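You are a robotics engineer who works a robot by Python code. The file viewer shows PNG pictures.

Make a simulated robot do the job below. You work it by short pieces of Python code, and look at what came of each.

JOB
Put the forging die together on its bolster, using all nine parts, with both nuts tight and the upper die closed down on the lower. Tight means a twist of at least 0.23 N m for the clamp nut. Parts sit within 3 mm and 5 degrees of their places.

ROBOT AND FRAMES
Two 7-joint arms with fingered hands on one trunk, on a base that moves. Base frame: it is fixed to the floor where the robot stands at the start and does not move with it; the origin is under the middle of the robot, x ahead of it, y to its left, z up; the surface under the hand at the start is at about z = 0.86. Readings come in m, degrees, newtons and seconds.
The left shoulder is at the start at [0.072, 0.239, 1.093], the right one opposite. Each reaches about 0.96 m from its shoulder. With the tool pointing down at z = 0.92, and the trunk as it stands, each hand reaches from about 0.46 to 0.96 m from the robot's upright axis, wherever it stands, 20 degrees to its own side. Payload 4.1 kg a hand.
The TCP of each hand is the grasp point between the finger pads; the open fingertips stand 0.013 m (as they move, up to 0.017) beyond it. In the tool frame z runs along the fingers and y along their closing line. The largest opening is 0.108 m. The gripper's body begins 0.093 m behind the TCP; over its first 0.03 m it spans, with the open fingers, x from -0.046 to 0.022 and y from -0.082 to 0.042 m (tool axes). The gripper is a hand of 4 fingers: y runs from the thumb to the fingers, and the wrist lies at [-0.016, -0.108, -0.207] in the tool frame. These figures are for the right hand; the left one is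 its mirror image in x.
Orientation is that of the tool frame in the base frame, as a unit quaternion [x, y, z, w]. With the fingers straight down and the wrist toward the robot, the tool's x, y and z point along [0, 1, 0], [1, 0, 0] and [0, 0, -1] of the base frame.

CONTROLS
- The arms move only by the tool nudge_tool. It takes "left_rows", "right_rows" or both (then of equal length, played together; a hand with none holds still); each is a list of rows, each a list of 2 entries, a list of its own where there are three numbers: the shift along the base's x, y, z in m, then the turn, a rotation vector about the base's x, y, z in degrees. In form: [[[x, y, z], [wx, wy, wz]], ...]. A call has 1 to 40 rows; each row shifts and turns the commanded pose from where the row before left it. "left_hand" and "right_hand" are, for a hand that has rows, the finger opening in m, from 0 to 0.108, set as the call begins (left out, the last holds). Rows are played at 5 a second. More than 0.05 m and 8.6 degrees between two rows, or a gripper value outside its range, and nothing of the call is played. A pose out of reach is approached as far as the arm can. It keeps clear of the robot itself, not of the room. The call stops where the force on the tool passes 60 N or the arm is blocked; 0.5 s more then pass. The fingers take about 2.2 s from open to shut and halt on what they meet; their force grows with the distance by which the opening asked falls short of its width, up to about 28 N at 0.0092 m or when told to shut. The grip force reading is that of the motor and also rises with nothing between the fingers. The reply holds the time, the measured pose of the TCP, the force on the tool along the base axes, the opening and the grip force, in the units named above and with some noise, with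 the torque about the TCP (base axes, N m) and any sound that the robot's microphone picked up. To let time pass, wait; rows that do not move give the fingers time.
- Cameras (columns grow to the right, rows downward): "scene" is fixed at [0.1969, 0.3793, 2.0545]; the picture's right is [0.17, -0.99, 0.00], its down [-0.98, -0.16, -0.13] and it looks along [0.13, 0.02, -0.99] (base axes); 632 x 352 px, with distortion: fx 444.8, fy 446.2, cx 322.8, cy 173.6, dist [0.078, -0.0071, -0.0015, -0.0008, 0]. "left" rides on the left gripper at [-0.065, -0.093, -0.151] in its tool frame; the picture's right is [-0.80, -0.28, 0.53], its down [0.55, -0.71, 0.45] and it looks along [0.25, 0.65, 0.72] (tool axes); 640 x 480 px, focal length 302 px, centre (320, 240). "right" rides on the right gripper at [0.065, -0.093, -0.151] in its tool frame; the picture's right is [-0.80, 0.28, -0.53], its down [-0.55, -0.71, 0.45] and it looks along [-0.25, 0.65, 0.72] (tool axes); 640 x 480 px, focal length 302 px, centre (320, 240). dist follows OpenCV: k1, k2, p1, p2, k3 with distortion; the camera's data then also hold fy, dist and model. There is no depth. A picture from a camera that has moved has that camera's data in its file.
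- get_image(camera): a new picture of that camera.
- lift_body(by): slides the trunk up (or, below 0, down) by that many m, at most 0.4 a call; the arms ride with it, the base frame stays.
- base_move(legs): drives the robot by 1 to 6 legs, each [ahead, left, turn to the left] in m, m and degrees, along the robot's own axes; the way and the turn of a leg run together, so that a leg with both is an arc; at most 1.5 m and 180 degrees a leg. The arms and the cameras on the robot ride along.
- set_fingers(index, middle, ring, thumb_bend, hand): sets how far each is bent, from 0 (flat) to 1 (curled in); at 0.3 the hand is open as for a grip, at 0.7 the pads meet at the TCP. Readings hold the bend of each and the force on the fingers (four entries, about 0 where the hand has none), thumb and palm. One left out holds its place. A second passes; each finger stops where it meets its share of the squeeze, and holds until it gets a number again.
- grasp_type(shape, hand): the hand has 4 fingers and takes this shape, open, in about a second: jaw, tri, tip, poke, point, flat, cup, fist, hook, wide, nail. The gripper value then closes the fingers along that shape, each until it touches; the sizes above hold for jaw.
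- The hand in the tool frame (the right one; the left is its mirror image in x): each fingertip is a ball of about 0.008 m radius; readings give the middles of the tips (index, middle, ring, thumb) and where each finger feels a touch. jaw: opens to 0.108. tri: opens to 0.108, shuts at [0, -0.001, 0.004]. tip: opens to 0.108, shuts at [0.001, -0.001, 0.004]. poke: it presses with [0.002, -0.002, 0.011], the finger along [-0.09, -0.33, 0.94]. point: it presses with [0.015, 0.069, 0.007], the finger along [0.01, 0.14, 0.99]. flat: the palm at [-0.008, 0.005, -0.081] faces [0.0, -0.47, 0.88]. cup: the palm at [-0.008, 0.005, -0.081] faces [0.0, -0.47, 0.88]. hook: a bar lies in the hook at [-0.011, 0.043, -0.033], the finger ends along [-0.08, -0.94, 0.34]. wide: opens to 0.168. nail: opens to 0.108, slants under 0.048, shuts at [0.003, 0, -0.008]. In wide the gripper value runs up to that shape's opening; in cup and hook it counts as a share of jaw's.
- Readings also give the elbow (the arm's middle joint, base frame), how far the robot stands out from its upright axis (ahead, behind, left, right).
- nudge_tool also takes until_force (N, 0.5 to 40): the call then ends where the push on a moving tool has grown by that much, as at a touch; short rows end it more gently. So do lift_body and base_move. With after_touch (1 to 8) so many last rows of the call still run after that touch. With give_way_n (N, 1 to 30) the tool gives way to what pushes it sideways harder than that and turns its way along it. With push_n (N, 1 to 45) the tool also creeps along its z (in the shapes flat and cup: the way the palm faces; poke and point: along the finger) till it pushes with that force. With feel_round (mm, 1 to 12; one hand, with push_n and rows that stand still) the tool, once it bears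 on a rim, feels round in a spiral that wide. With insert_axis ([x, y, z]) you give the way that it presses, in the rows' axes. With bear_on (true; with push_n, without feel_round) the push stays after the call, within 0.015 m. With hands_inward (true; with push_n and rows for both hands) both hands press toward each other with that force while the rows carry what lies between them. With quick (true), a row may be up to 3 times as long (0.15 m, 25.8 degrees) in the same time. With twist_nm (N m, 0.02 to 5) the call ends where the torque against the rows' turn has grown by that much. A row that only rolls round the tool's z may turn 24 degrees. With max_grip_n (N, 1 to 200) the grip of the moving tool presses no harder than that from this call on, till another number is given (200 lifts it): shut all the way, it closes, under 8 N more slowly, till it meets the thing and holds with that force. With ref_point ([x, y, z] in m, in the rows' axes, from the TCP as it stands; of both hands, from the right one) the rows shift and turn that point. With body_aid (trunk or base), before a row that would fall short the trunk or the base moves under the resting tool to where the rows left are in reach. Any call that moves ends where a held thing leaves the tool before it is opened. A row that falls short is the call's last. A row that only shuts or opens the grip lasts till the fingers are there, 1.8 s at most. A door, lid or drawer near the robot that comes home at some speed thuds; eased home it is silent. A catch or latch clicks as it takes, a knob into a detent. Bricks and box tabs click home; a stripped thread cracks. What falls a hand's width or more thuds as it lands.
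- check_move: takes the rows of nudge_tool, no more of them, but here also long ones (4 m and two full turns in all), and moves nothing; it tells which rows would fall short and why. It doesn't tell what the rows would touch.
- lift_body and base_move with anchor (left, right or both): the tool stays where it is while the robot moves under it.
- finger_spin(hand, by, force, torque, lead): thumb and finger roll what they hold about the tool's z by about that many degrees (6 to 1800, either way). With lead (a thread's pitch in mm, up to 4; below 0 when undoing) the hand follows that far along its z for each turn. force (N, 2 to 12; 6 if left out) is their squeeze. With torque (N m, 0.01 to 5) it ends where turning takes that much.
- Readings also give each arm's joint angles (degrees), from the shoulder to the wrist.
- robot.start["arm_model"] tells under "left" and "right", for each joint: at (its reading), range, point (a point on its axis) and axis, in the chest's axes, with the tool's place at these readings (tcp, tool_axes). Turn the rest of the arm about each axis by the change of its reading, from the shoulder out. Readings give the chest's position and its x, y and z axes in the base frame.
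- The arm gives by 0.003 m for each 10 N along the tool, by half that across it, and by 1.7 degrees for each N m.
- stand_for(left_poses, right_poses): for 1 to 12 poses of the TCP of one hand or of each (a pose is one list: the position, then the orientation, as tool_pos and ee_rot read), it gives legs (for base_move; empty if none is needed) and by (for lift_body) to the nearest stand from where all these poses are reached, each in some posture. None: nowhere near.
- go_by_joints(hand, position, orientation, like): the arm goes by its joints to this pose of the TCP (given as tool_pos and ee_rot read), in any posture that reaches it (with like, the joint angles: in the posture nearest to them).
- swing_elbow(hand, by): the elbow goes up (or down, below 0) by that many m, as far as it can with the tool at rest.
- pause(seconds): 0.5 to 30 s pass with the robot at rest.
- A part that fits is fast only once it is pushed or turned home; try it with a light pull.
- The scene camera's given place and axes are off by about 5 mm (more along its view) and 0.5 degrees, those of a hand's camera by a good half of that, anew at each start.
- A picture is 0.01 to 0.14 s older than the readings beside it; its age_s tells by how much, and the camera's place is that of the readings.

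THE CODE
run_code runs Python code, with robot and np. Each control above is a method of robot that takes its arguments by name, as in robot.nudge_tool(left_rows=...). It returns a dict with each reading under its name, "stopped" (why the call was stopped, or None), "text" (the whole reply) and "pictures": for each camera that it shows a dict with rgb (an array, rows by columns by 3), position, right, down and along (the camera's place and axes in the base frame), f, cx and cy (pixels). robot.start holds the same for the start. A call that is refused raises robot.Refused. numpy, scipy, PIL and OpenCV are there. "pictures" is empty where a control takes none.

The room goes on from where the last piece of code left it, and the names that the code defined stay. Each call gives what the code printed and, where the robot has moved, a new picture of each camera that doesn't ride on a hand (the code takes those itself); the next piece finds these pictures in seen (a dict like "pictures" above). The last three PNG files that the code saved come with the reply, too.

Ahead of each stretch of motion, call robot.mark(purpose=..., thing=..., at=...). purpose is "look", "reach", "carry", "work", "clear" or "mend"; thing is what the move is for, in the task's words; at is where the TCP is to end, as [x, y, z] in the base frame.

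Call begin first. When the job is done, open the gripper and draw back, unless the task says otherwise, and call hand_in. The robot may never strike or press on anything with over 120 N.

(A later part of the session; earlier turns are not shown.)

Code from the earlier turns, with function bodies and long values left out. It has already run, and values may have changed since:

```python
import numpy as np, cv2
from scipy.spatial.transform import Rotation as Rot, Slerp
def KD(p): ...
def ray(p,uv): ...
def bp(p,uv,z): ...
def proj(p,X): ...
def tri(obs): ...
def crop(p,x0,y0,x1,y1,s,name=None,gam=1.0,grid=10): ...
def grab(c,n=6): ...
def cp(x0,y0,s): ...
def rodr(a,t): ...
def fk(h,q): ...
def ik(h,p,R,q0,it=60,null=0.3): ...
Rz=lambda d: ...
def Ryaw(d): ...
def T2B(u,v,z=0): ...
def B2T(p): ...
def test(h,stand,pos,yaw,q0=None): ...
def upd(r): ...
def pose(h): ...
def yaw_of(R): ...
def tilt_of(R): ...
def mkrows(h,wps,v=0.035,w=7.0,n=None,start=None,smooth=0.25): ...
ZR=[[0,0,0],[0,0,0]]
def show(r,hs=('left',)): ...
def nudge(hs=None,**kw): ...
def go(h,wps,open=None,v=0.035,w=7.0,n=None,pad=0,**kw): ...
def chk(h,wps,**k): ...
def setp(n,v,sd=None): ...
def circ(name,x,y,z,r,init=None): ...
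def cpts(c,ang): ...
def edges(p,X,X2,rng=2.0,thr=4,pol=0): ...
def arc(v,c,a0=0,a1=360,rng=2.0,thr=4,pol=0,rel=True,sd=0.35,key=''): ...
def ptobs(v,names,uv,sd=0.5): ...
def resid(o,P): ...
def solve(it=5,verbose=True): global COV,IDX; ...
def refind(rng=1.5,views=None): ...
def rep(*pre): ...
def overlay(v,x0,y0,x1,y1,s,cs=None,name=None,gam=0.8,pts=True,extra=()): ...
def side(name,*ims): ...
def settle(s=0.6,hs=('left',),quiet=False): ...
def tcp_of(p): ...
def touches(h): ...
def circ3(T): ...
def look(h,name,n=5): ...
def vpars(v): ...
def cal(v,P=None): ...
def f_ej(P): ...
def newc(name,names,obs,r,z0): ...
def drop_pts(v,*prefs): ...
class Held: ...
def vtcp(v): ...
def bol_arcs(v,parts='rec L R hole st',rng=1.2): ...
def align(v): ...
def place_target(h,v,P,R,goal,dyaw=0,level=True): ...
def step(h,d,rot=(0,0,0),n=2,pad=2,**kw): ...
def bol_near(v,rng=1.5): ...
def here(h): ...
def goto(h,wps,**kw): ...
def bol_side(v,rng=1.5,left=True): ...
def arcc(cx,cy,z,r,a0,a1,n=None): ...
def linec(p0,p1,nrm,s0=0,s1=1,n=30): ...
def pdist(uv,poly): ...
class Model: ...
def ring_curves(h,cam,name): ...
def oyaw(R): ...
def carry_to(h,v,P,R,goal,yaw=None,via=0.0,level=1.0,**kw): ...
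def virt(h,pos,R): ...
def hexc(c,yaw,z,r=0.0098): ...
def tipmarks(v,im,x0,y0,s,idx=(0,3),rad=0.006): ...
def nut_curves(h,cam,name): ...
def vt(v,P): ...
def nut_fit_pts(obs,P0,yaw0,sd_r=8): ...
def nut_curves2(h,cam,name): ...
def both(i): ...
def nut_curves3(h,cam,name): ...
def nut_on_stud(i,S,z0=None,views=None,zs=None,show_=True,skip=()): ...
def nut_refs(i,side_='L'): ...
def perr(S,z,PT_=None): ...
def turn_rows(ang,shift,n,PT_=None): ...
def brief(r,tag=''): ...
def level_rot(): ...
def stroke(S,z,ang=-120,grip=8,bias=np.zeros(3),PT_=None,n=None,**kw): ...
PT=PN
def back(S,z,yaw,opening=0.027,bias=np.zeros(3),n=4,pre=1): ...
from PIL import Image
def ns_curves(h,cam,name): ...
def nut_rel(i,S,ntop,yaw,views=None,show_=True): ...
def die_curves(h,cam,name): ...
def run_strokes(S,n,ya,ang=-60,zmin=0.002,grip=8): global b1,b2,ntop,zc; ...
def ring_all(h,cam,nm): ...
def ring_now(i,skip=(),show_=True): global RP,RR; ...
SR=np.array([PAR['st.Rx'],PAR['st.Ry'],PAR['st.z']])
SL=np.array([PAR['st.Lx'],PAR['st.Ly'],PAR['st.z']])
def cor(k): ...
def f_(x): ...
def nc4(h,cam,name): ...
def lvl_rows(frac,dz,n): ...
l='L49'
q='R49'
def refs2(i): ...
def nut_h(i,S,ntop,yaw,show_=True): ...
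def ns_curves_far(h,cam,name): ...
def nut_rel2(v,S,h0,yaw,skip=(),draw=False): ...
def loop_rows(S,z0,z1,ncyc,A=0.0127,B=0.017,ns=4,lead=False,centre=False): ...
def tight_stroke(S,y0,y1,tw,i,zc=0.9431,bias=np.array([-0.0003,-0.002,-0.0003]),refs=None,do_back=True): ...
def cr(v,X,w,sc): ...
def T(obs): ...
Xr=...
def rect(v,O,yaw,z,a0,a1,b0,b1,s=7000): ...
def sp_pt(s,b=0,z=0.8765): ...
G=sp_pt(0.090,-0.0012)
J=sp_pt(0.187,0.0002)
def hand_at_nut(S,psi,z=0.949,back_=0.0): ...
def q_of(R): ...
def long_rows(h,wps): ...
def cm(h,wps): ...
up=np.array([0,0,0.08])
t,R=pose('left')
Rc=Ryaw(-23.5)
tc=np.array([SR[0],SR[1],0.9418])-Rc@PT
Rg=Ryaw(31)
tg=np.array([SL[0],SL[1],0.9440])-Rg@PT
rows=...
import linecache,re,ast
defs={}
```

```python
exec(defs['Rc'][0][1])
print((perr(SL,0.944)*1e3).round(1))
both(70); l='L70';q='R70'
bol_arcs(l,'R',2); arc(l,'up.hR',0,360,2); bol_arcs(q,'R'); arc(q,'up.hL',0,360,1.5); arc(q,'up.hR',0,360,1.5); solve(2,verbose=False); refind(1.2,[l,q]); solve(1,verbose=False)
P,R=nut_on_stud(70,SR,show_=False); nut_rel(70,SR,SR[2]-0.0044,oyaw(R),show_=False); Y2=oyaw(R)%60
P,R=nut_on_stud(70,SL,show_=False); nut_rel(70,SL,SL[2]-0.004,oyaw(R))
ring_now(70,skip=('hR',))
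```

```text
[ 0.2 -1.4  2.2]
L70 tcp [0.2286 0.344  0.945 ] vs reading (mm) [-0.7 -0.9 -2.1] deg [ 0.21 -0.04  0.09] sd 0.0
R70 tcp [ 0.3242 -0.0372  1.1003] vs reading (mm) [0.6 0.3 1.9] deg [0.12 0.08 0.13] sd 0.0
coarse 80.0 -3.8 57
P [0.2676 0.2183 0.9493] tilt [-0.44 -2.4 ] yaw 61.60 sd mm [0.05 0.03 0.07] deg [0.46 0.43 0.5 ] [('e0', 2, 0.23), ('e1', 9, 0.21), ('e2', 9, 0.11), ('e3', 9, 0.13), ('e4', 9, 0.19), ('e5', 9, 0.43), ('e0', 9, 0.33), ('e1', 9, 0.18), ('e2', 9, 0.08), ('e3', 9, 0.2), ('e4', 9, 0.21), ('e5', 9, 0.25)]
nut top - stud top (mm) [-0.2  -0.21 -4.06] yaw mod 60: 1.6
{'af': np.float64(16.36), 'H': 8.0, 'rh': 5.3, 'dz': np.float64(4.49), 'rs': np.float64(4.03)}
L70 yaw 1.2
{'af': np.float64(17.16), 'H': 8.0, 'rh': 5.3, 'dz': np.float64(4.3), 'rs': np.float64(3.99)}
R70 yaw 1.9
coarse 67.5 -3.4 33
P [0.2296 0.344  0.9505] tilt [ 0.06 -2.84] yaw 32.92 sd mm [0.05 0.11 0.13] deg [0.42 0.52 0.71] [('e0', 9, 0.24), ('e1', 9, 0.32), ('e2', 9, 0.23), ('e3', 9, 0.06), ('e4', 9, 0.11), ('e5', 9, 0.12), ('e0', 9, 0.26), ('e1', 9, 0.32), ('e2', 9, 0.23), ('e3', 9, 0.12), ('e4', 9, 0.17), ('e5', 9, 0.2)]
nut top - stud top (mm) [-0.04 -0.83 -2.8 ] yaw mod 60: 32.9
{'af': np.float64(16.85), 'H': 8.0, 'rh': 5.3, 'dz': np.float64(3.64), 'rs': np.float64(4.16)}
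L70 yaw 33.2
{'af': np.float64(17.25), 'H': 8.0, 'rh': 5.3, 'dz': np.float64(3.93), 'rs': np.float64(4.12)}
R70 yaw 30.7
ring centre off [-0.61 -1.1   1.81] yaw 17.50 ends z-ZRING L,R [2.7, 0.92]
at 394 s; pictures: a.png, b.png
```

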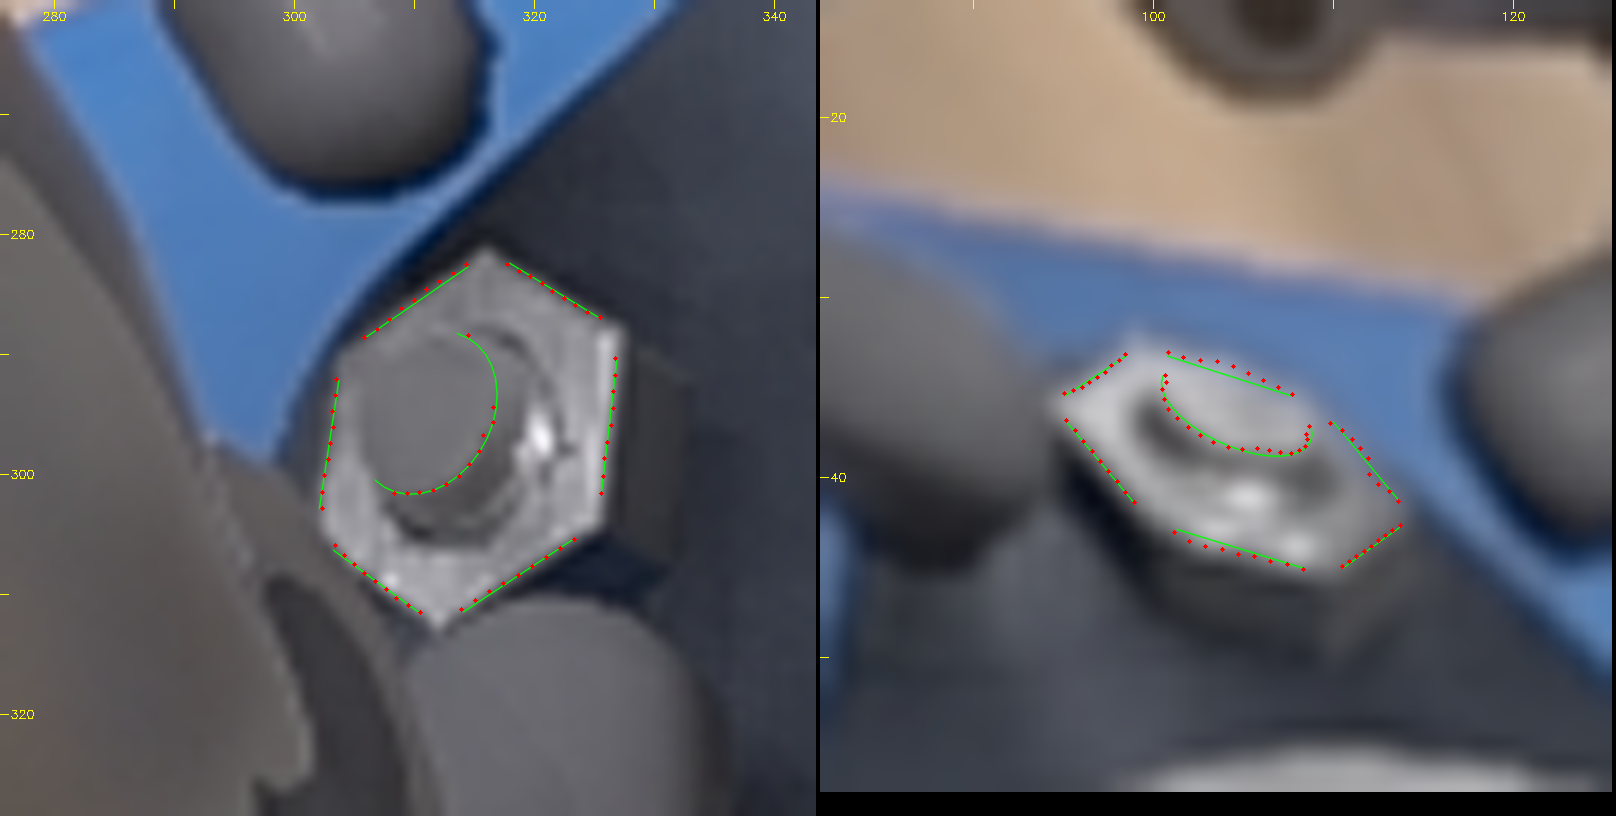

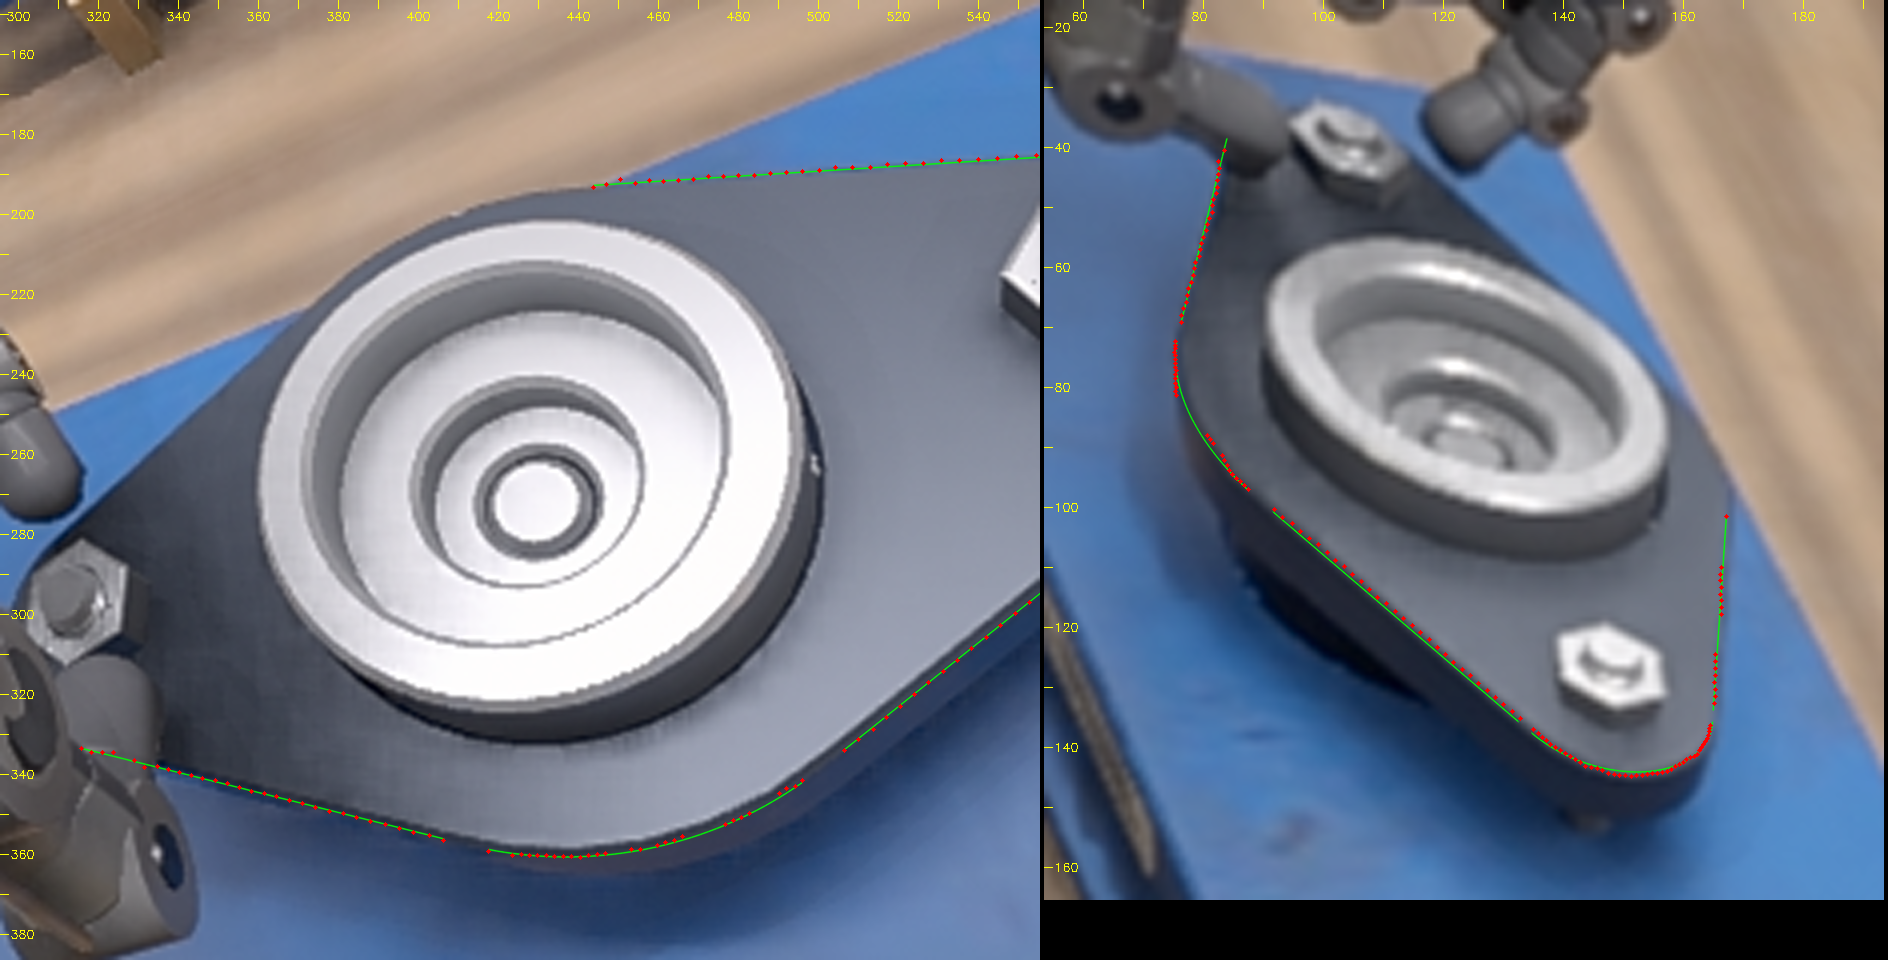

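```python
robot.mark(purpose="work",thing="first nut (tighten)",at=[float(SL[0]),float(SL[1]),0.943])
zc=0.9428
def firm(S,ang,tw,grip=200,n=10,zc=0.9428):
    e=perr(S,zc)
    rows=[[(-0.85*e).tolist(),[0,0,0]]]+[ZR]*3+turn_rows(ang,np.array([0.0003,-0.0008,-0.0002]),n)
    r=nudge(left_rows=rows,left_hand=0.0,max_grip_n=grip,twist_nm=tw); print('err',(perr(S,zc)*1e3).round(1)); return r
r=firm(SL,-60,0.2,grip=22,n=9)
both(71); l='L71';q='R71'
def refsL(i):
    l=f'L{i}';q=f'R{i}'
    bol_arcs(l,'R L',2); arc(l,'up.hR',0,360,2); bol_arcs(q,'R'); arc(q,'up.hL',0,360,1.5); arc(q,'up.hR',0,360,1.5); solve(2,verbose=False); refind(1.2,[l,q]); solve(1,verbose=False)
refsL(71); P,R=nut_on_stud(71,SL)
```

```text
t 397.5 stopped: None
left pos [0.2277, 0.345, 0.9446] yaw -28.41 tilt [-0.43 -0.39] F [-1.5, -1.2, -2.7] M [-0.04, -0.02, 0.18] open 0.0061 grip 22.0
   ff [19.8, 0.0, 0.0, 0.0, 21.1, 0.0] tips [[-0.003, 0.0133, -0.0067], [0.009, -0.0034, -0.0622], [0.029, -0.0047, -0.071], [-0.0016, -0.0119, -0.0078]] 
   q [19.1, 44.5, -52.2, 126.7, 23.4, -64.7, 32.1] elbow [-0.107, 0.6426, 1.1176]
  | left_touch: [[-0.0005, 0.0104, 0.0003], -, -, [0.0037, -0.0068, 0.0004]]
  | left joints allow a turn about the tool's z of: [280.0, -100.0]
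err [-1.8 -0.7  1.8]
L71 tcp [0.2293 0.346  0.9446] vs reading (mm) [1.6 1.  0. ] deg [ 0.17 -0.16  0.04] sd 0.0
R71 tcp [ 0.3231 -0.0368  1.1006] vs reading (mm) [-0.1  0.2  1.8] deg [0.04 0.05 0.05] sd 0.0
coarse 35.5 -4.6 39
P [0.23   0.3448 0.9481] tilt [1.31 6.62] yaw 34.69 sd mm [0.07 0.09 0.1 ] deg [0.73 0.6  1.23] [('e0', 6, 0.52), ('e1', 5, 0.46), ('e3', 7, 0.16), ('e4', 1, 0.78), ('e5', 5, 0.39), ('e2', 9, 0.2), ('e3', 9, 0.07), ('e4', 9, 0.26), ('e5', 3, 0.53)]
nut top - stud top (mm) [ 0.35  0.05 -5.29] yaw mod 60: 34.7
at 397 s; pictures: scene, a.png
```

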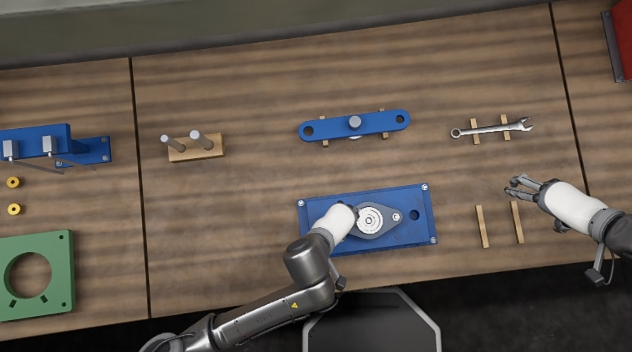

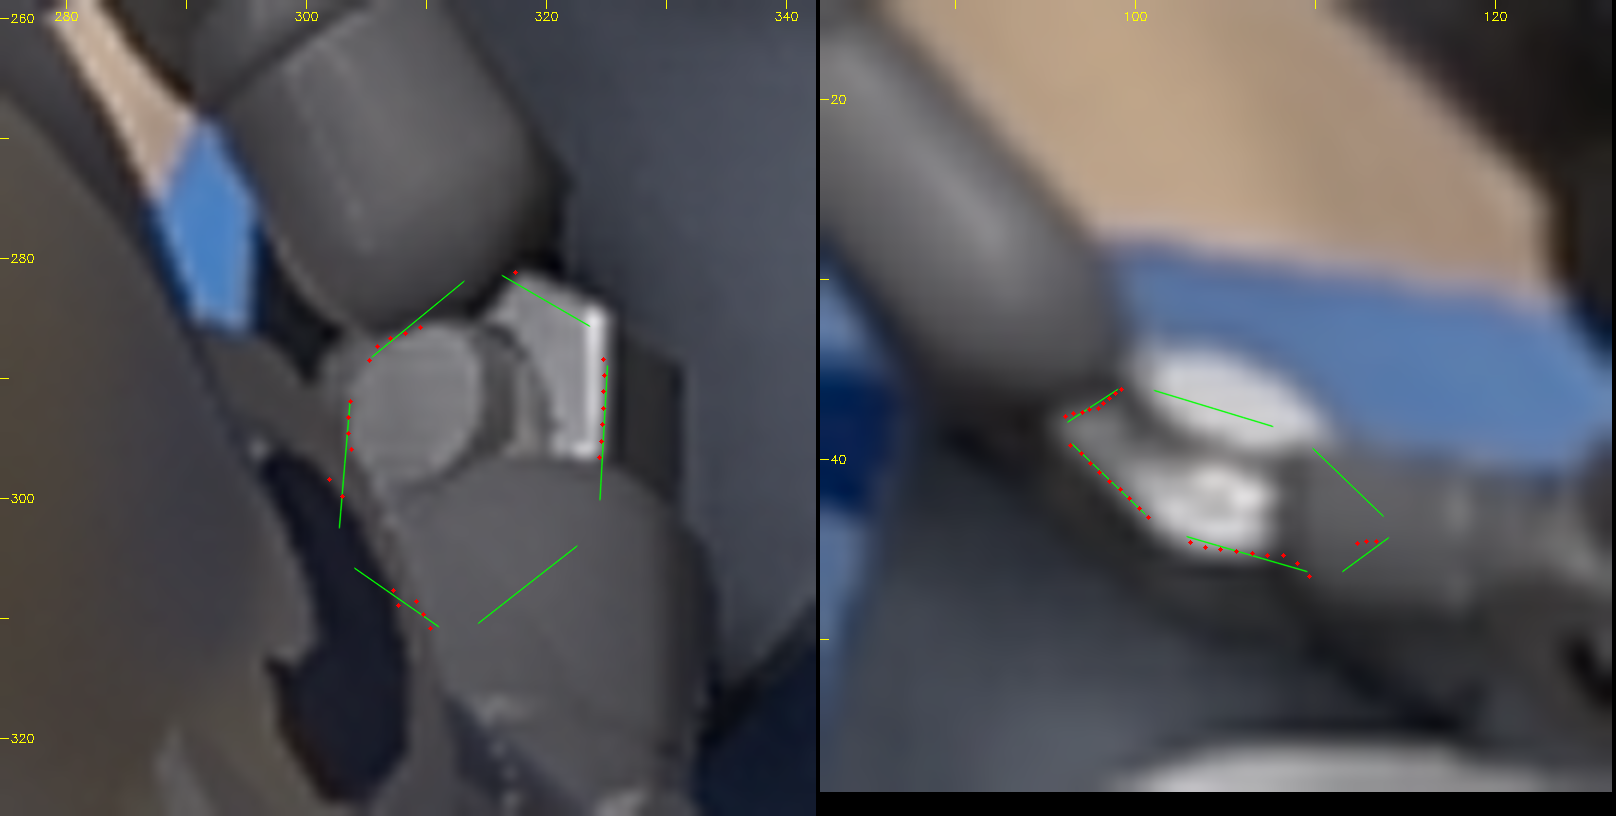

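```python
LP=np.array([0.135,0.665,1.10])
robot.mark(purpose="clear",thing="first nut",at=LP.tolist())
t,R=pose('left')
wps=[(t+[0,0,0.035],R),(np.array([0.18,0.50,1.06]),Ryaw(-38)),(LP,Ryaw(-45))]
print(robot.check_move(left_rows=mkrows('left',wps))['text'])
r=nudge(left_rows=[ZR]*2+mkrows('left',wps,v=0.04)+[ZR],left_hand=0.04)
both(72)
Image.fromarray(cal('L72')['rgb'].astype(np.uint8)).resize((1280,960),Image.LANCZOS).save('a.png')
pre=[(G+up,Ryaw(17)),(G,Ryaw(17)),(G+up*1.5,Ryaw(17))]
cm('right',pre+[hand_at_nut(SR,100,1.0),hand_at_nut(SR,107)]+[hand_at_nut(SR,a) for a in(90,70)])
cm('right',pre+[hand_at_nut(SR,100,1.0),hand_at_nut(SR,135,1.0),hand_at_nut(SR,167,1.0),hand_at_nut(SR,167)]+[hand_at_nut(SR,a) for a in(140,115,90,70)])
cm('right',pre+[hand_at_nut(SR,-30,1.0),hand_at_nut(SR,-73,1.0),hand_at_nut(SR,-73)]+[hand_at_nut(SR,a) for a in(-95,-120,-140)])
cm('right',pre+[hand_at_nut(SL,80,1.0),hand_at_nut(SL,80)]+[hand_at_nut(SL,a) for a in(60,40,20,0,-20,-40,-60,-80)])
cm('right',pre+[hand_at_nut(SL,80,1.0),hand_at_nut(SL,137,1.0),hand_at_nut(SL,137)]+[hand_at_nut(SL,a) for a in(110,80,60,40,20,0,-20,-40)])
```

```text
every row is in reach
left fingertips at the last pose, as now bent (base frame): [[0.146, 0.654, 1.107], [0.142, 0.673, 1.163], [0.154, 0.688, 1.171], [0.129, 0.673, 1.108]]
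t 402.7 stopped: None
left pos [0.1366, 0.6648, 1.0999] yaw -45.70 tilt [ 0.3  -0.13] F [0.0, -0.8, 0.5] M [0.04, -0.02, 0.04] open 0.0392 grip 0.2
   ff [0.1, 0.1, 0.0, 0.0, 0.1, 0.0] tips [[-0.0011, 0.0281, -0.0073], [0.0093, -0.0042, -0.0513], [0.0269, -0.0073, -0.06], [0.0013, -0.028, -0.0086]] 
   q [9.4, 105.1, -28.6, 120.0, 123.7, -35.6, -48.3] elbow [-0.2346, 0.7525, 1.4713]
  | left joints allow a turn about the tool's z of: [170.0, -10.0]
L72 tcp [0.1374 0.6651 1.0989] vs reading (mm) [ 0.8  0.3 -1. ] deg [ 0.07 -0.12  0.09] sd 0.0
R72 tcp [ 0.3238 -0.0361  1.1011] vs reading (mm) [0.5 0.4 1.3] deg [0.14 0.06 0.14] sd 0.0
right every row is in reach
right fingertips at the last pose, as now bent (base frame): [[0.186, 0.31, 0.945], [0.205, 0.307, 0.945], [0.199, 0.235, 1.009], [0.161, 0.192, 0.947]] 

right right hand would fall short: row 6, 7 (row 6: joint 3, 5 at its end (1 is at the shoulder); short by 0.006 m and 3.0 degrees; another posture of the arm reaches the last pose; with body_aid the robot looks for a place from which the rows are in reach)
right fingertips at the last pose, as now bent (base frame): [[0.186, 0.31, 0.945], [0.205, 0.307, 0.945], [0.199, 0.235, 1.009], [0.161, 0.192, 0.947]] 

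right every row is in reach
right fingertips at the last pose, as now bent (base frame): [[0.292, 0.1, 0.945], [0.277, 0.113, 0.945], [0.319, 0.171, 1.009], [0.373, 0.191, 0.947]] 

right right hand would fall short: row 13 (row 13: the arm would meet the robot's body; short by 0.009 m and 6.0 degrees; another posture of the arm reaches the last pose; with body_aid the robot looks for a place from which the rows are in reach)
right fingertips at the last pose, as now bent (base frame): [[0.344, 0.308, 0.945], [0.326, 0.301, 0.945], [0.296, 0.366, 1.009], [0.307, 0.423, 0.947]] 

right every row is in reach
right fingertips at the last pose, as now bent (base frame): [[0.342, 0.391, 0.945], [0.332, 0.374, 0.945], [0.268, 0.405, 1.009], [0.239, 0.455, 0.947]]
at 403 s; pictures: scene, a.png
```

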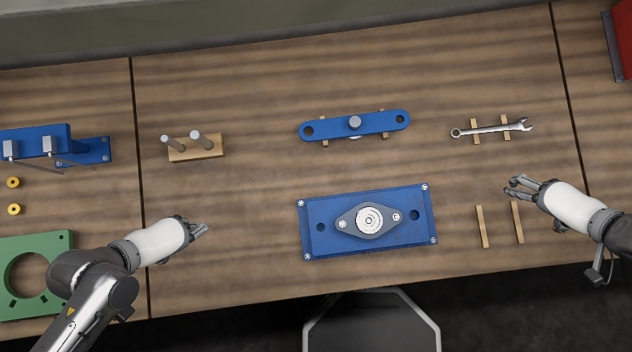

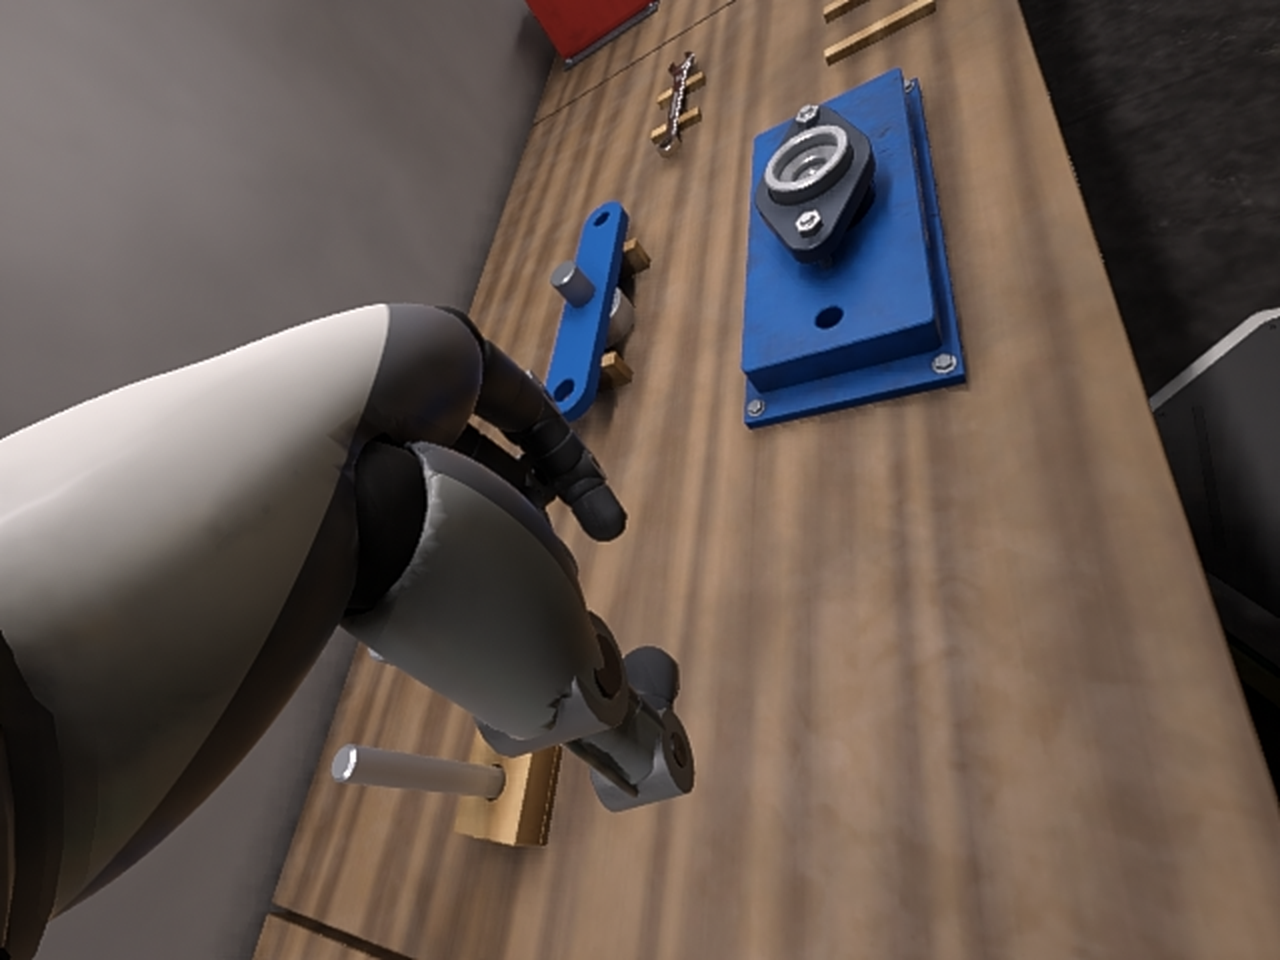

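```python
l='L72';q='R72'
bol_arcs(l,'L',2); arc(l,'up.hR',0,360,2); arc(l,'up.hL',0,360,2); arc(l,'up.knob',0,360,2); bol_arcs(q,'R L'); arc(q,'up.hL',0,360,1.5); arc(q,'up.hR',0,360,1.5); solve(2,verbose=False); refind(1.2,[l,q]); solve(1,verbose=8)
P,R=nut_on_stud(72,SL,show_=False); Y1=oyaw(R)%60
G=sp_pt(0.0905,-0.0012)
robot.mark(purpose="reach",thing="spanner",at=[float(G[0]),float(G[1]),0.881])
wps=[(G+[-0.03,-0.006,0.09],Ryaw(22)),(G+[0,0,0.035],Ryaw(16.5))]
r=goto('right',wps,open=0.036,v=0.035,pad=2)
both(73)
Image.fromarray(cal('R73')['rgb'].astype(np.uint8)).resize((1280,960),Image.LANCZOS).save('a.png')
```

```text
L72/up.hL:0.27(33) L72/up.knob:0.42(37) R72/bo.pLi:0.34(7) R72/bo.pL:0.10(3) R72/bo.pRi:0.21(23) R72/bo.pR:0.13(14) R72/up.hL:0.19(28) R72/up.hR:0.23(29)
coarse 75.8 -3.0 30
P [0.2296 0.3446 0.9501] tilt [-2.27 -3.02] yaw 30.15 sd mm [0.06 0.1  0.08] deg [0.64 0.64 1.18] [('e0', 9, 0.11), ('e1', 9, 0.53), ('e2', 9, 0.23), ('e3', 9, 0.12), ('e4', 9, 0.61), ('e5', 9, 0.4), ('e0', 9, 0.18), ('e1', 9, 0.27), ('e2', 9, 0.25), ('e3', 9, 0.2), ('e4', 9, 0.38), ('e5', 9, 0.26)]
nut top - stud top (mm) [-0.07 -0.16 -3.27] yaw mod 60: 30.1
t 405.4 stopped: None
right pos [0.5404, -0.0017, 0.9107] yaw 16.67 tilt [-0.41  0.02] F [0.7, 0.2, -0.5] M [-0.03, 0.0, -0.02] open 0.0371 grip 0.1
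   ff [0.1, 0.0, 0.0, 0.0, 0.0, 0.0] tips [[0.0099, 0.0249, 0.0043], [-0.0088, 0.0255, 0.0037], [-0.027, -0.0071, -0.0597], [-0.0017, -0.0261, 0.0035]] 
   q [73.7, 46.7, -107.5, 62.3, -107.6, 19.8, -132.5] elbow [0.254, -0.2137, 1.3464]
  | right joints allow a turn about the tool's z of: [100.0, 0.0]
   miss mm [-1.7 -0.4 -0.1]
L73 tcp [0.1366 0.6655 1.099 ] vs reading (mm) [0.2 0.1 0.4] deg [-0.03 -0.07  0.01] sd 0.0
R73 tcp [ 0.5401 -0.003   0.9123] vs reading (mm) [-0.3 -1.3  1.6] deg [ 0.07 -0.12 -0.01] sd 0.0
at 405 s; pictures: scene, a.png
```

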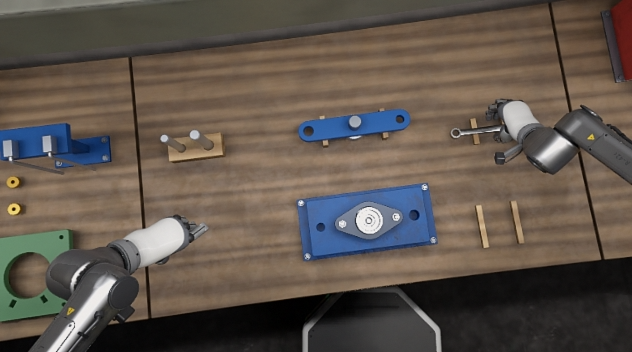

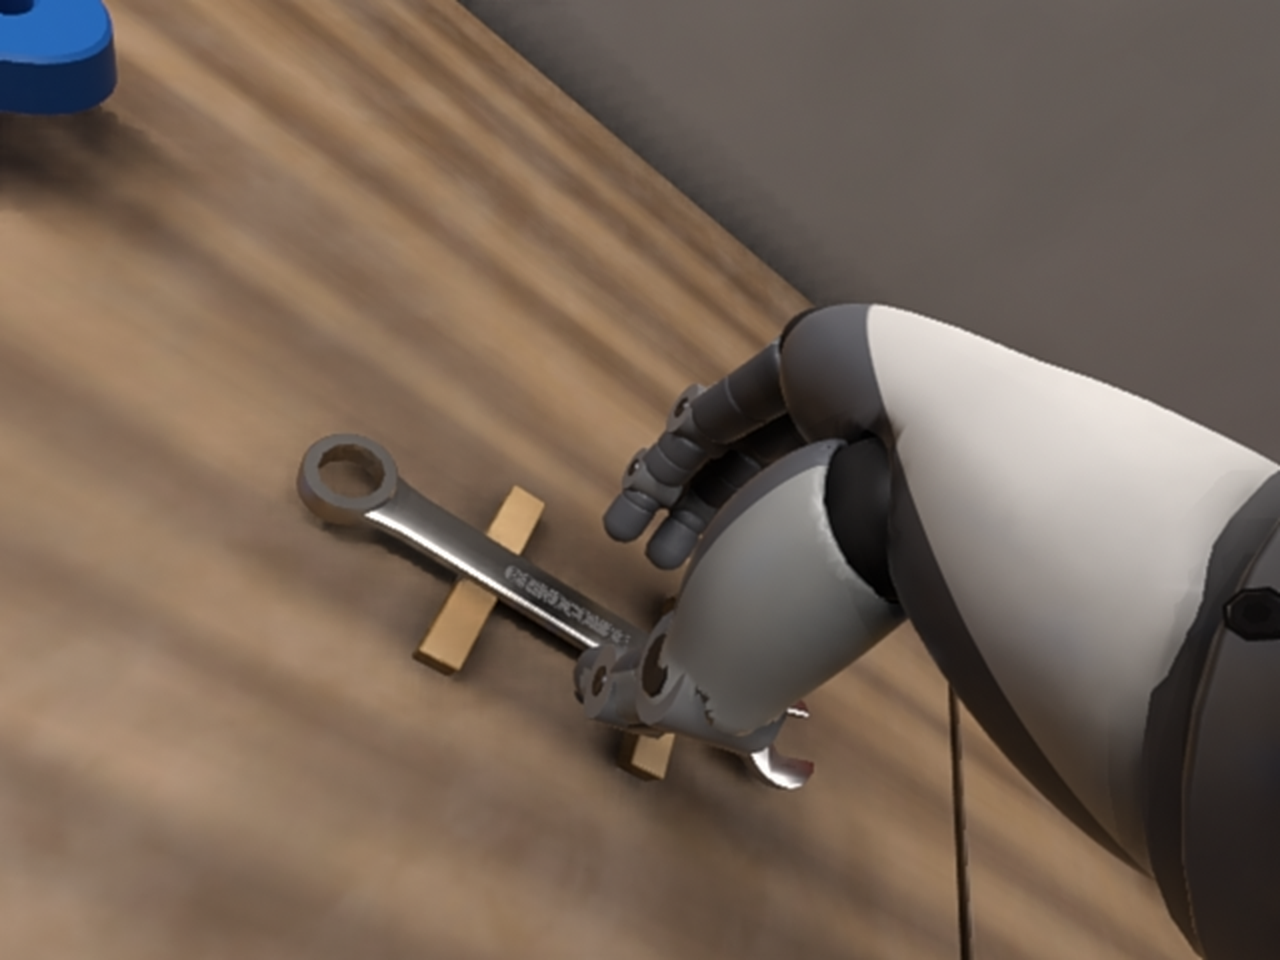

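```python
def sp_curves(h,cam,name,jaw=True):
    a=np.degrees(np.arctan2(cam[1],cam[0])); o=[]
    def seg(lo,hi):  # arcs of the ring clear of the handle
        out=[];aa=np.arange(lo,hi+1,5.0); ok=np.abs((aa+180)%360-180)>42
        for g in np.split(aa,np.where(np.diff(ok.astype(int))!=0)[0]+1):
            if len(g)>3 and abs((g[0]+180)%360-180)>42: out.append((g[0],g[-1]))
        return out
    for k,(lo,hi) in enumerate(seg(a+100,a+260)): o.append((f'far{k}',arcc(0,0,-0.0003,h['ro']-0.0002,lo,hi),0))
    for k,(lo,hi) in enumerate(seg(a-70,a+70)): o.append((f'bot{k}',arcc(0,0,-h['H']+0.0003,h['ro']-0.0002,lo,hi),0))
    o.append(('in',arcc(0,0,0,h['ri'],a-80,a+80),0))
    w=lambda s:h['w']+h['dw']*(s-0.08)/0.06
    sg=1 if cam[1]>0 else -1
    s0,s1=(0.022,0.075) if name=='right' and jaw!='all' else (0.022,0.14)
    o.append(('hf',linec([s0,-sg*(w(s0)-0.0004),h['zt']-0.0004],[s1,-sg*(w(s1)-0.0004),h['zt']-0.0004],np.array([0,-sg,0.])),0))
    o.append(('hn',linec([s0,sg*(w(s0)-0.0004),h['zt']-h['T']+0.0004],[s1,sg*(w(s1)-0.0004),h['zt']-h['T']+0.0004],np.array([0,sg,0.])),0))
    return o
JC=np.array([0.1859,0.0022,-0.0047]); JA=15.0
def jaw_outline(g=0.0088):
    pts=[(11.5,g*1e3+0.8),(-7,g*1e3),(-10.3,3.5),(-10.3,-3.5),(-7,-g*1e3),(11.5,-g*1e3-0.3),(8,-14),(0,-18.5),(-8,-18.5),(-17,-13),(-22,0),(-20,12),(-12,18),(-5,19.7),(3,17.5),(8,13.5),(11.5,g*1e3+0.8)]
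    pts=np.array([[x/1e3,y/1e3,0.0025 if x<0 else 0.0025-0.0015*x/11.5] for x,y in pts]); return JC+pts@Rz(JA).T
spM=Model(sp_curves,dict(ro=0.01325,ri=0.0093,H=0.012,w=0.0082,dw=0.0007,zt=-0.0022,T=0.005),dict(ro=0.0004,ri=0.0004,H=0.001,w=0.0005,dw=0.0003,zt=0.0007,T=0.0007))
P0=Xr+Rz(-73)@[0.0006,0.0004,0]
arc('R73','sp',0,360,2); solve(2,verbose=False)
SPP,SPR=spM.fit(['R73','L5','L64','R4'],P0,Rz(-73.9),sd_p=(0.002,)*3,sd_r=(0.2,0.2,1),rngs=(2,1.3,1.0),fit_shape=True,thr=3)
def sp_draw(v,P,R,w=None,sc=5,M=None,box=None):
    M=M or spM; p=cal(v); u=proj(p,np.array([P+R@[-0.02,0,0],P+R@[0.205,0,0]])); lo=np.maximum(0,u.min(0)-25).astype(int); hi=np.minimum([640,480],u.max(0)+25).astype(int)
    if box is not None: lo,hi=box[:2],box[2:]
    im=M.draw(v,lo[0],lo[1],hi[0],hi[1],sc,PR=(P,R)); q_=((proj(p,P+jaw_outline()@R.T)-lo+.5)*sc).astype(np.int32); cv2.polylines(im,[q_],False,(0,255,255),1); return im
side('a.png',sp_draw('R73',SPP,SPR,sc=6)); side('b.png',sp_draw('L5',SPP,SPR),sp_draw('L64',SPP,SPR,sc=7))
```

```text
P [0.5168 0.0841 0.8806] tilt [ 0.24 -0.19] yaw -73.29 sd mm [0.06 0.06 0.1 ] deg [0.12 0.17 0.05] [('far0', 37, 0.28), ('bot0', 26, 0.29), ('in', 28, 0.3), ('hf', 26, 0.59), ('hn', 30, 0.27), ('far0', 18, 0.1), ('bot0', 36, 0.38), ('in', 27, 0.57), ('hf', 25, 0.32), ('hn', 16, 0.58), ('far0', 24, 0.15), ('bot0', 37, 0.53), ('in', 22, 0.64), ('hf', 30, 0.27), ('hn', 30, 0.17), ('far0', 33, 0.31), ('bot0', 21, 0.53), ('in', 28, 0.42), ('hf', 30, 0.28), ('hn', 30, 0.27)]
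{'ro': np.float64(14.05), 'ri': np.float64(9.35), 'H': np.float64(10.19), 'w': np.float64(8.09), 'dw': np.float64(0.53), 'zt': np.float64(-2.48), 'T': np.float64(1.85)}
at 405 s; pictures: a.png, b.png
```

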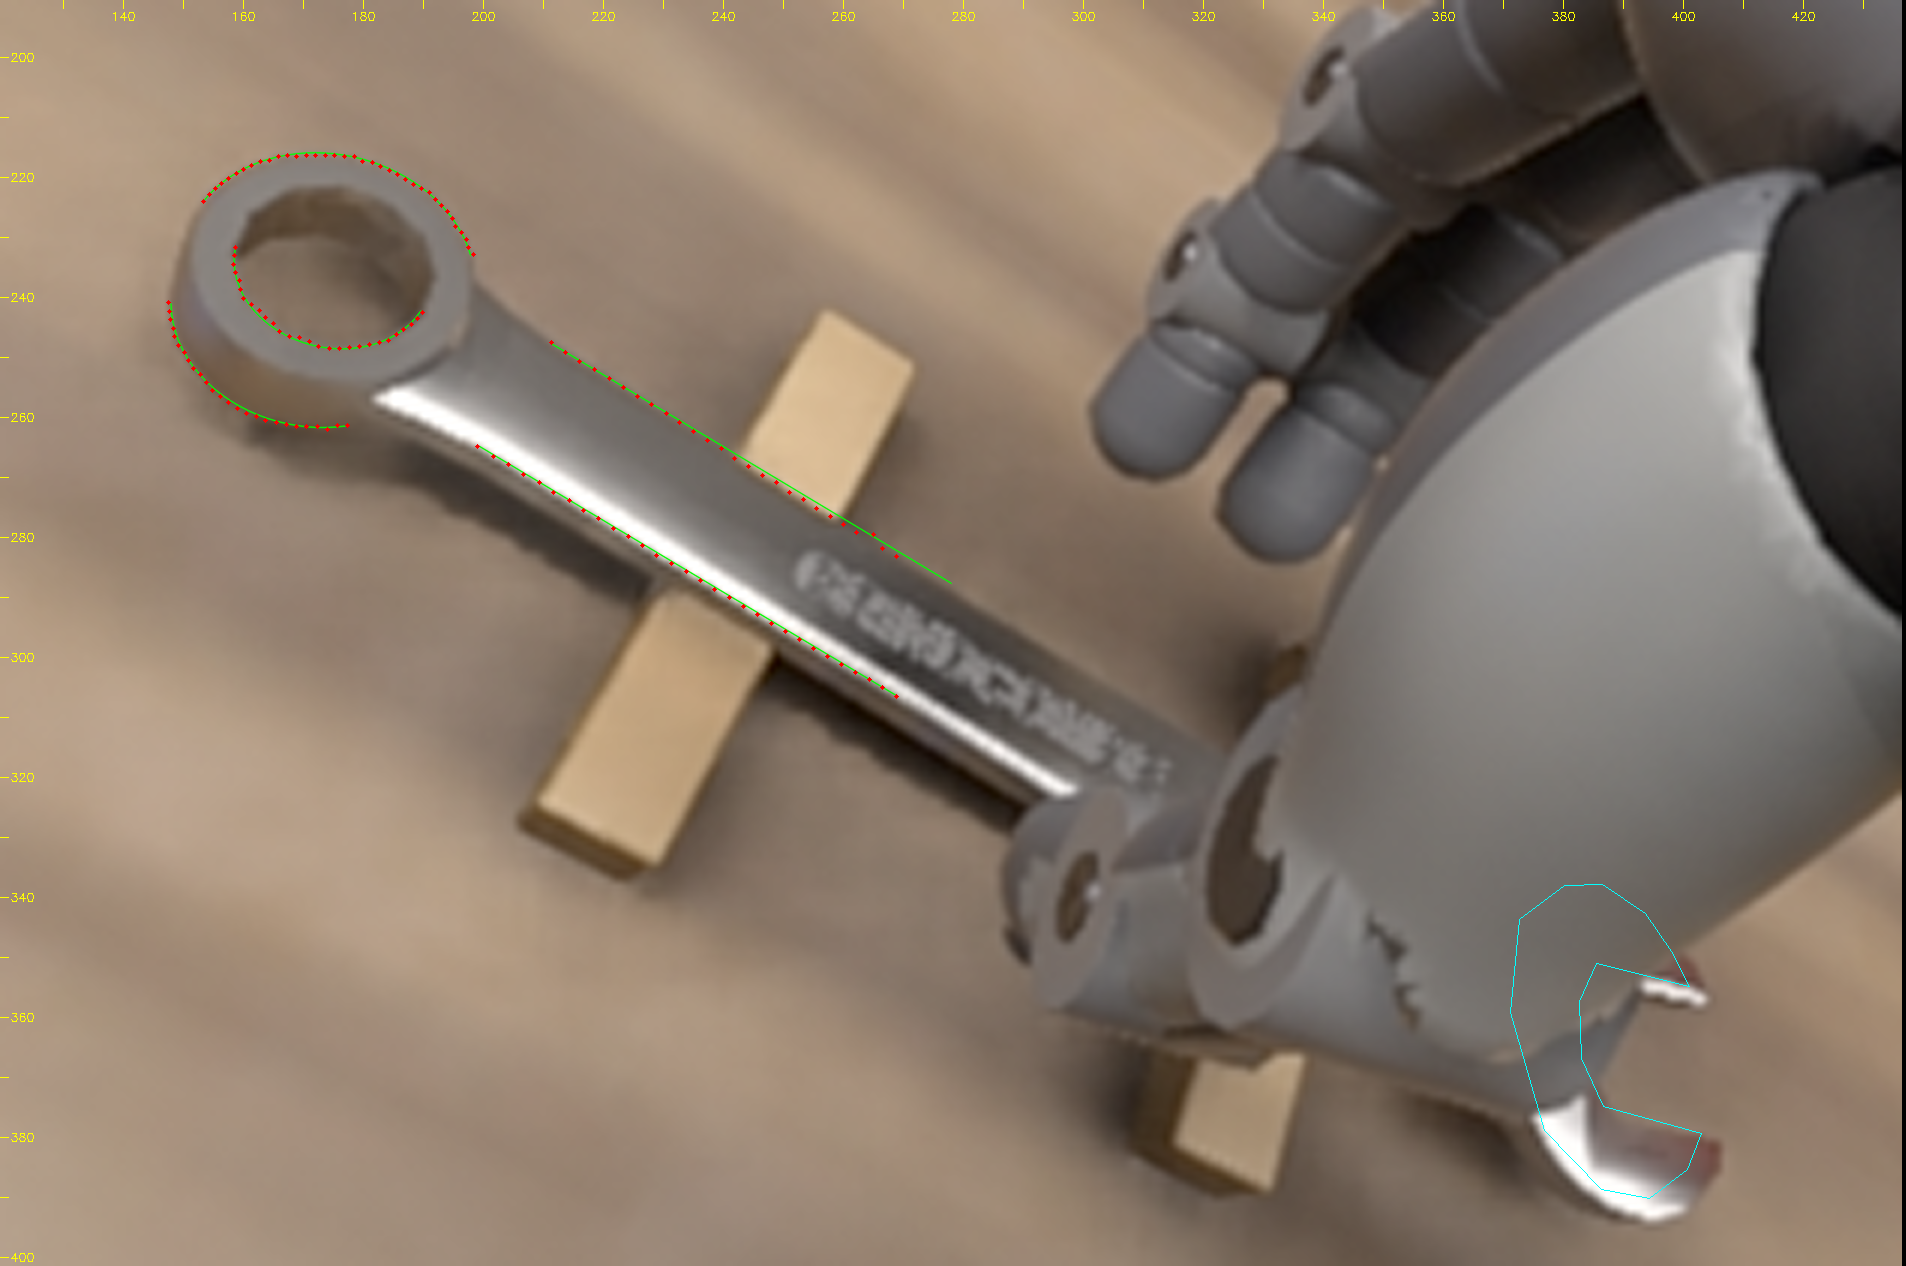

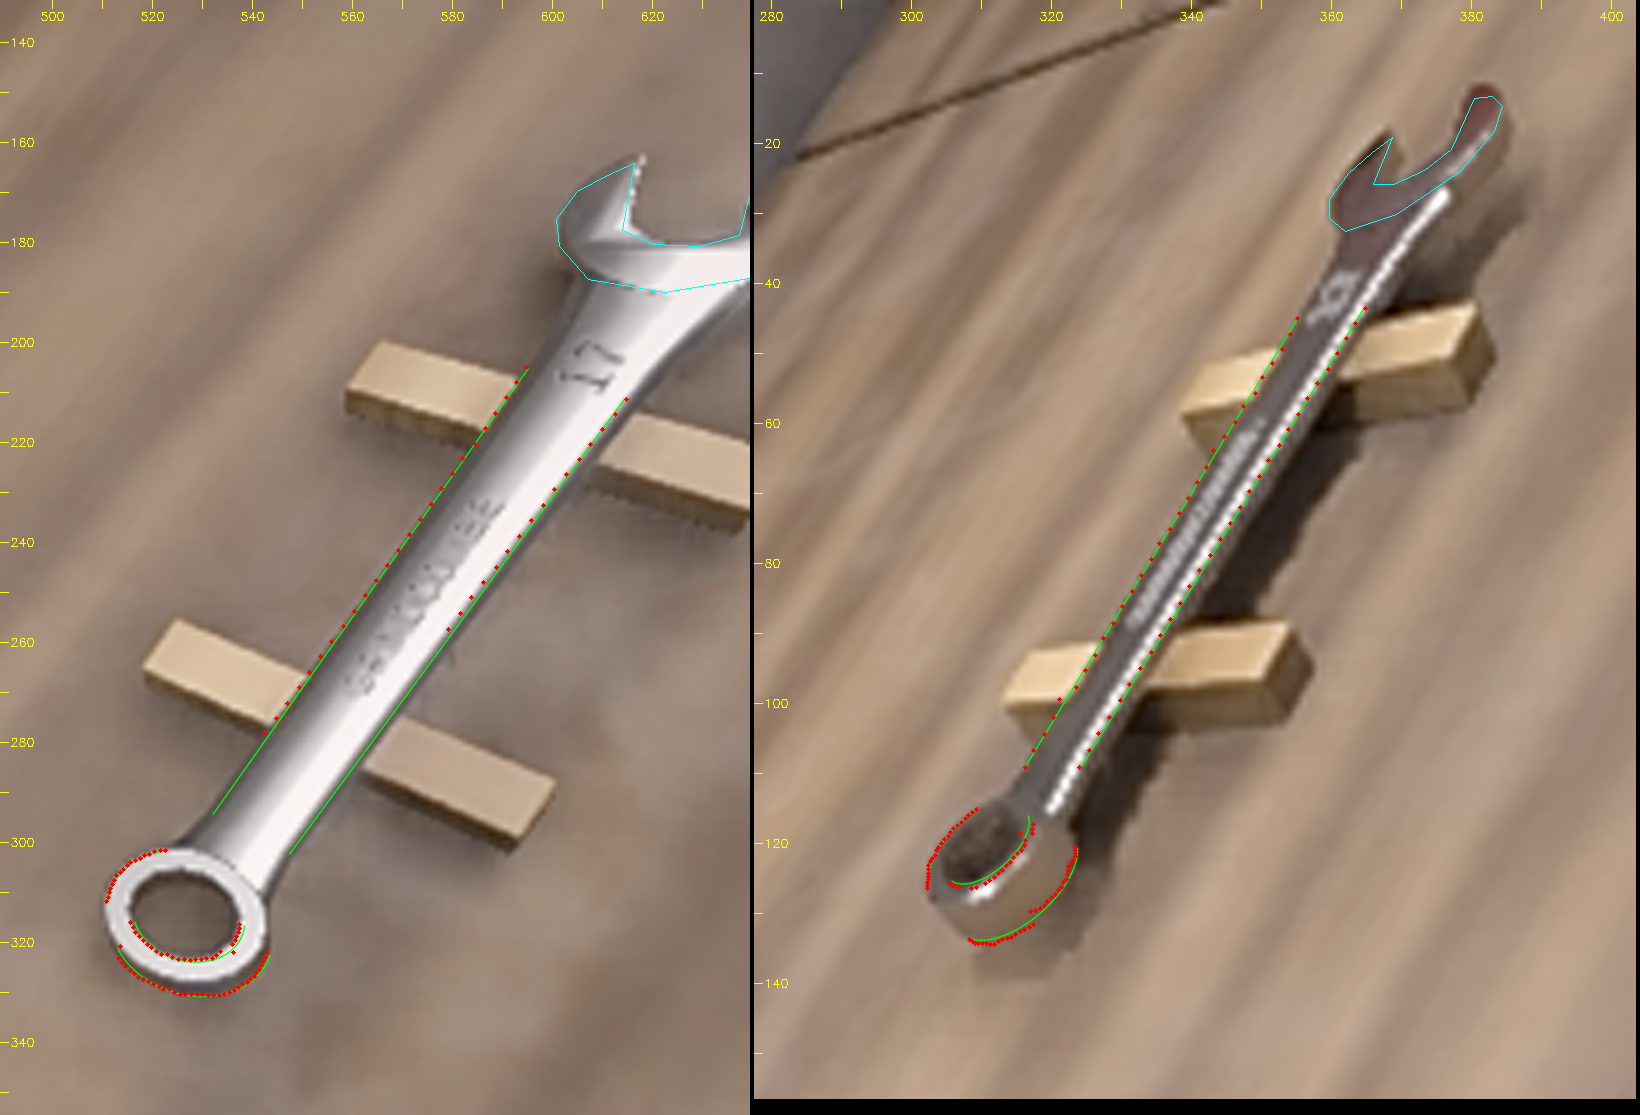

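```python
spM.shape.update(T=0.005,zt=-0.0026,w=0.0080,dw=0.0007)
SPP,SPR=spM.fit(['R73','L5','L64','R4'],SPP,Rz(-73.9),sd_p=(0.001,)*3,sd_r=(0.05,0.05,0.1),rngs=(1.5,1.0),fit_shape=True,thr=3,skip=('hn',))
JC=np.array([0.1862,0.0022,-0.0051])
side('a.png',sp_draw('R73',SPP,SPR,sc=5))
G=SPP+SPR@[0.0905,0,-0.0051]; print(G)
t,Rt=vtcp('R73'); th,_=here('right'); print(t,th)
Rg=Ryaw(16.1); tg=G-Rg@np.array([0,-0.0003,0.0036])
r=goto('right',[(tg+(th-t),Rg)],v=0.012,pad=2)
q=look('right','R74'); arc('R74','sp',0,360,3); solve(2,verbose=False)
P,R=spM.fit(['R74'],SPP,SPR,sd_p=(0.002,)*3,sd_r=(0.05,0.05,0.1),rngs=(2.5,1.3,1.0),thr=3,skip=('hn',))
t,Rt=vtcp('R74'); print('handle centre in tool',(Rt.T@(P+R@[0.0905,0,-0.0051]-t)*1e3).round(1), 'by world pose',(Rt.T@(G-t)*1e3).round(1))
side('b.png',sp_draw('R74',P,R,sc=5))
```

```text
P [0.5169 0.0842 0.8805] tilt [ 0.01 -0.02] yaw -73.82 sd mm [0.06 0.05 0.08] deg [0.05 0.05 0.09] [('far0', 37, 0.29), ('bot0', 26, 0.35), ('in', 28, 0.32), ('hf', 30, 0.61), ('far0', 18, 0.11), ('bot0', 36, 0.34), ('in', 27, 0.51), ('hf', 25, 0.36), ('far0', 25, 0.15), ('bot0', 37, 0.51), ('in', 24, 0.59), ('hf', 28, 0.25), ('far0', 33, 0.35), ('bot0', 23, 0.55), ('in', 28, 0.45), ('hf', 30, 0.37)]
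{'ro': np.float64(14.09), 'ri': np.float64(9.34), 'H': np.float64(10.03), 'w': np.float64(8.69), 'dw': np.float64(1.02), 'zt': np.float64(-2.65), 'T': np.float64(5.0)}
[ 0.5421 -0.0027  0.8753]
[ 0.5403 -0.0022  0.9114] [ 0.5403 -0.0023  0.9114]
t 407.5 stopped: None
right pos [0.5429, -0.0033, 0.8799] yaw 15.85 tilt [0. 0.] F [-0.3, 0.4, 0.1] M [0.03, -0.04, -0.03] open 0.037 grip 0.1
   ff [0.0, 0.0, 0.0, 0.0, 0.1, 0.0] tips [[0.0099, 0.0249, 0.0043], [-0.0088, 0.0255, 0.0037], [-0.027, -0.0071, -0.0597], [-0.0017, -0.0261, 0.0035]] 
   q [70.8, 43.7, -107.3, 57.6, -109.3, 18.1, -131.1] elbow [0.2532, -0.2013, 1.3166]
  | right joints allow a turn about the tool's z of: [100.0, 0.0]
   miss mm [ 0.  -0.7  1. ]
R74 tcp [ 0.5417 -0.0035  0.8799] vs reading (mm) [-1.2 -0.2 -0. ] deg [ 0.09 -0.06 -0.05] sd 0.0
P [0.5171 0.0841 0.8803] tilt [ 0.03 -0.03] yaw -73.94 sd mm [0.05 0.06 0.02] deg [0.05 0.05 0.08] [('far0', 37, 0.25), ('bot0', 26, 0.25), ('in', 28, 0.52), ('hf', 29, 0.4)]
handle centre in tool [0.5 0.2 4.6] by world pose [0.6 0.1 4.4]
at 407 s; pictures: scene, a.png, b.png
```

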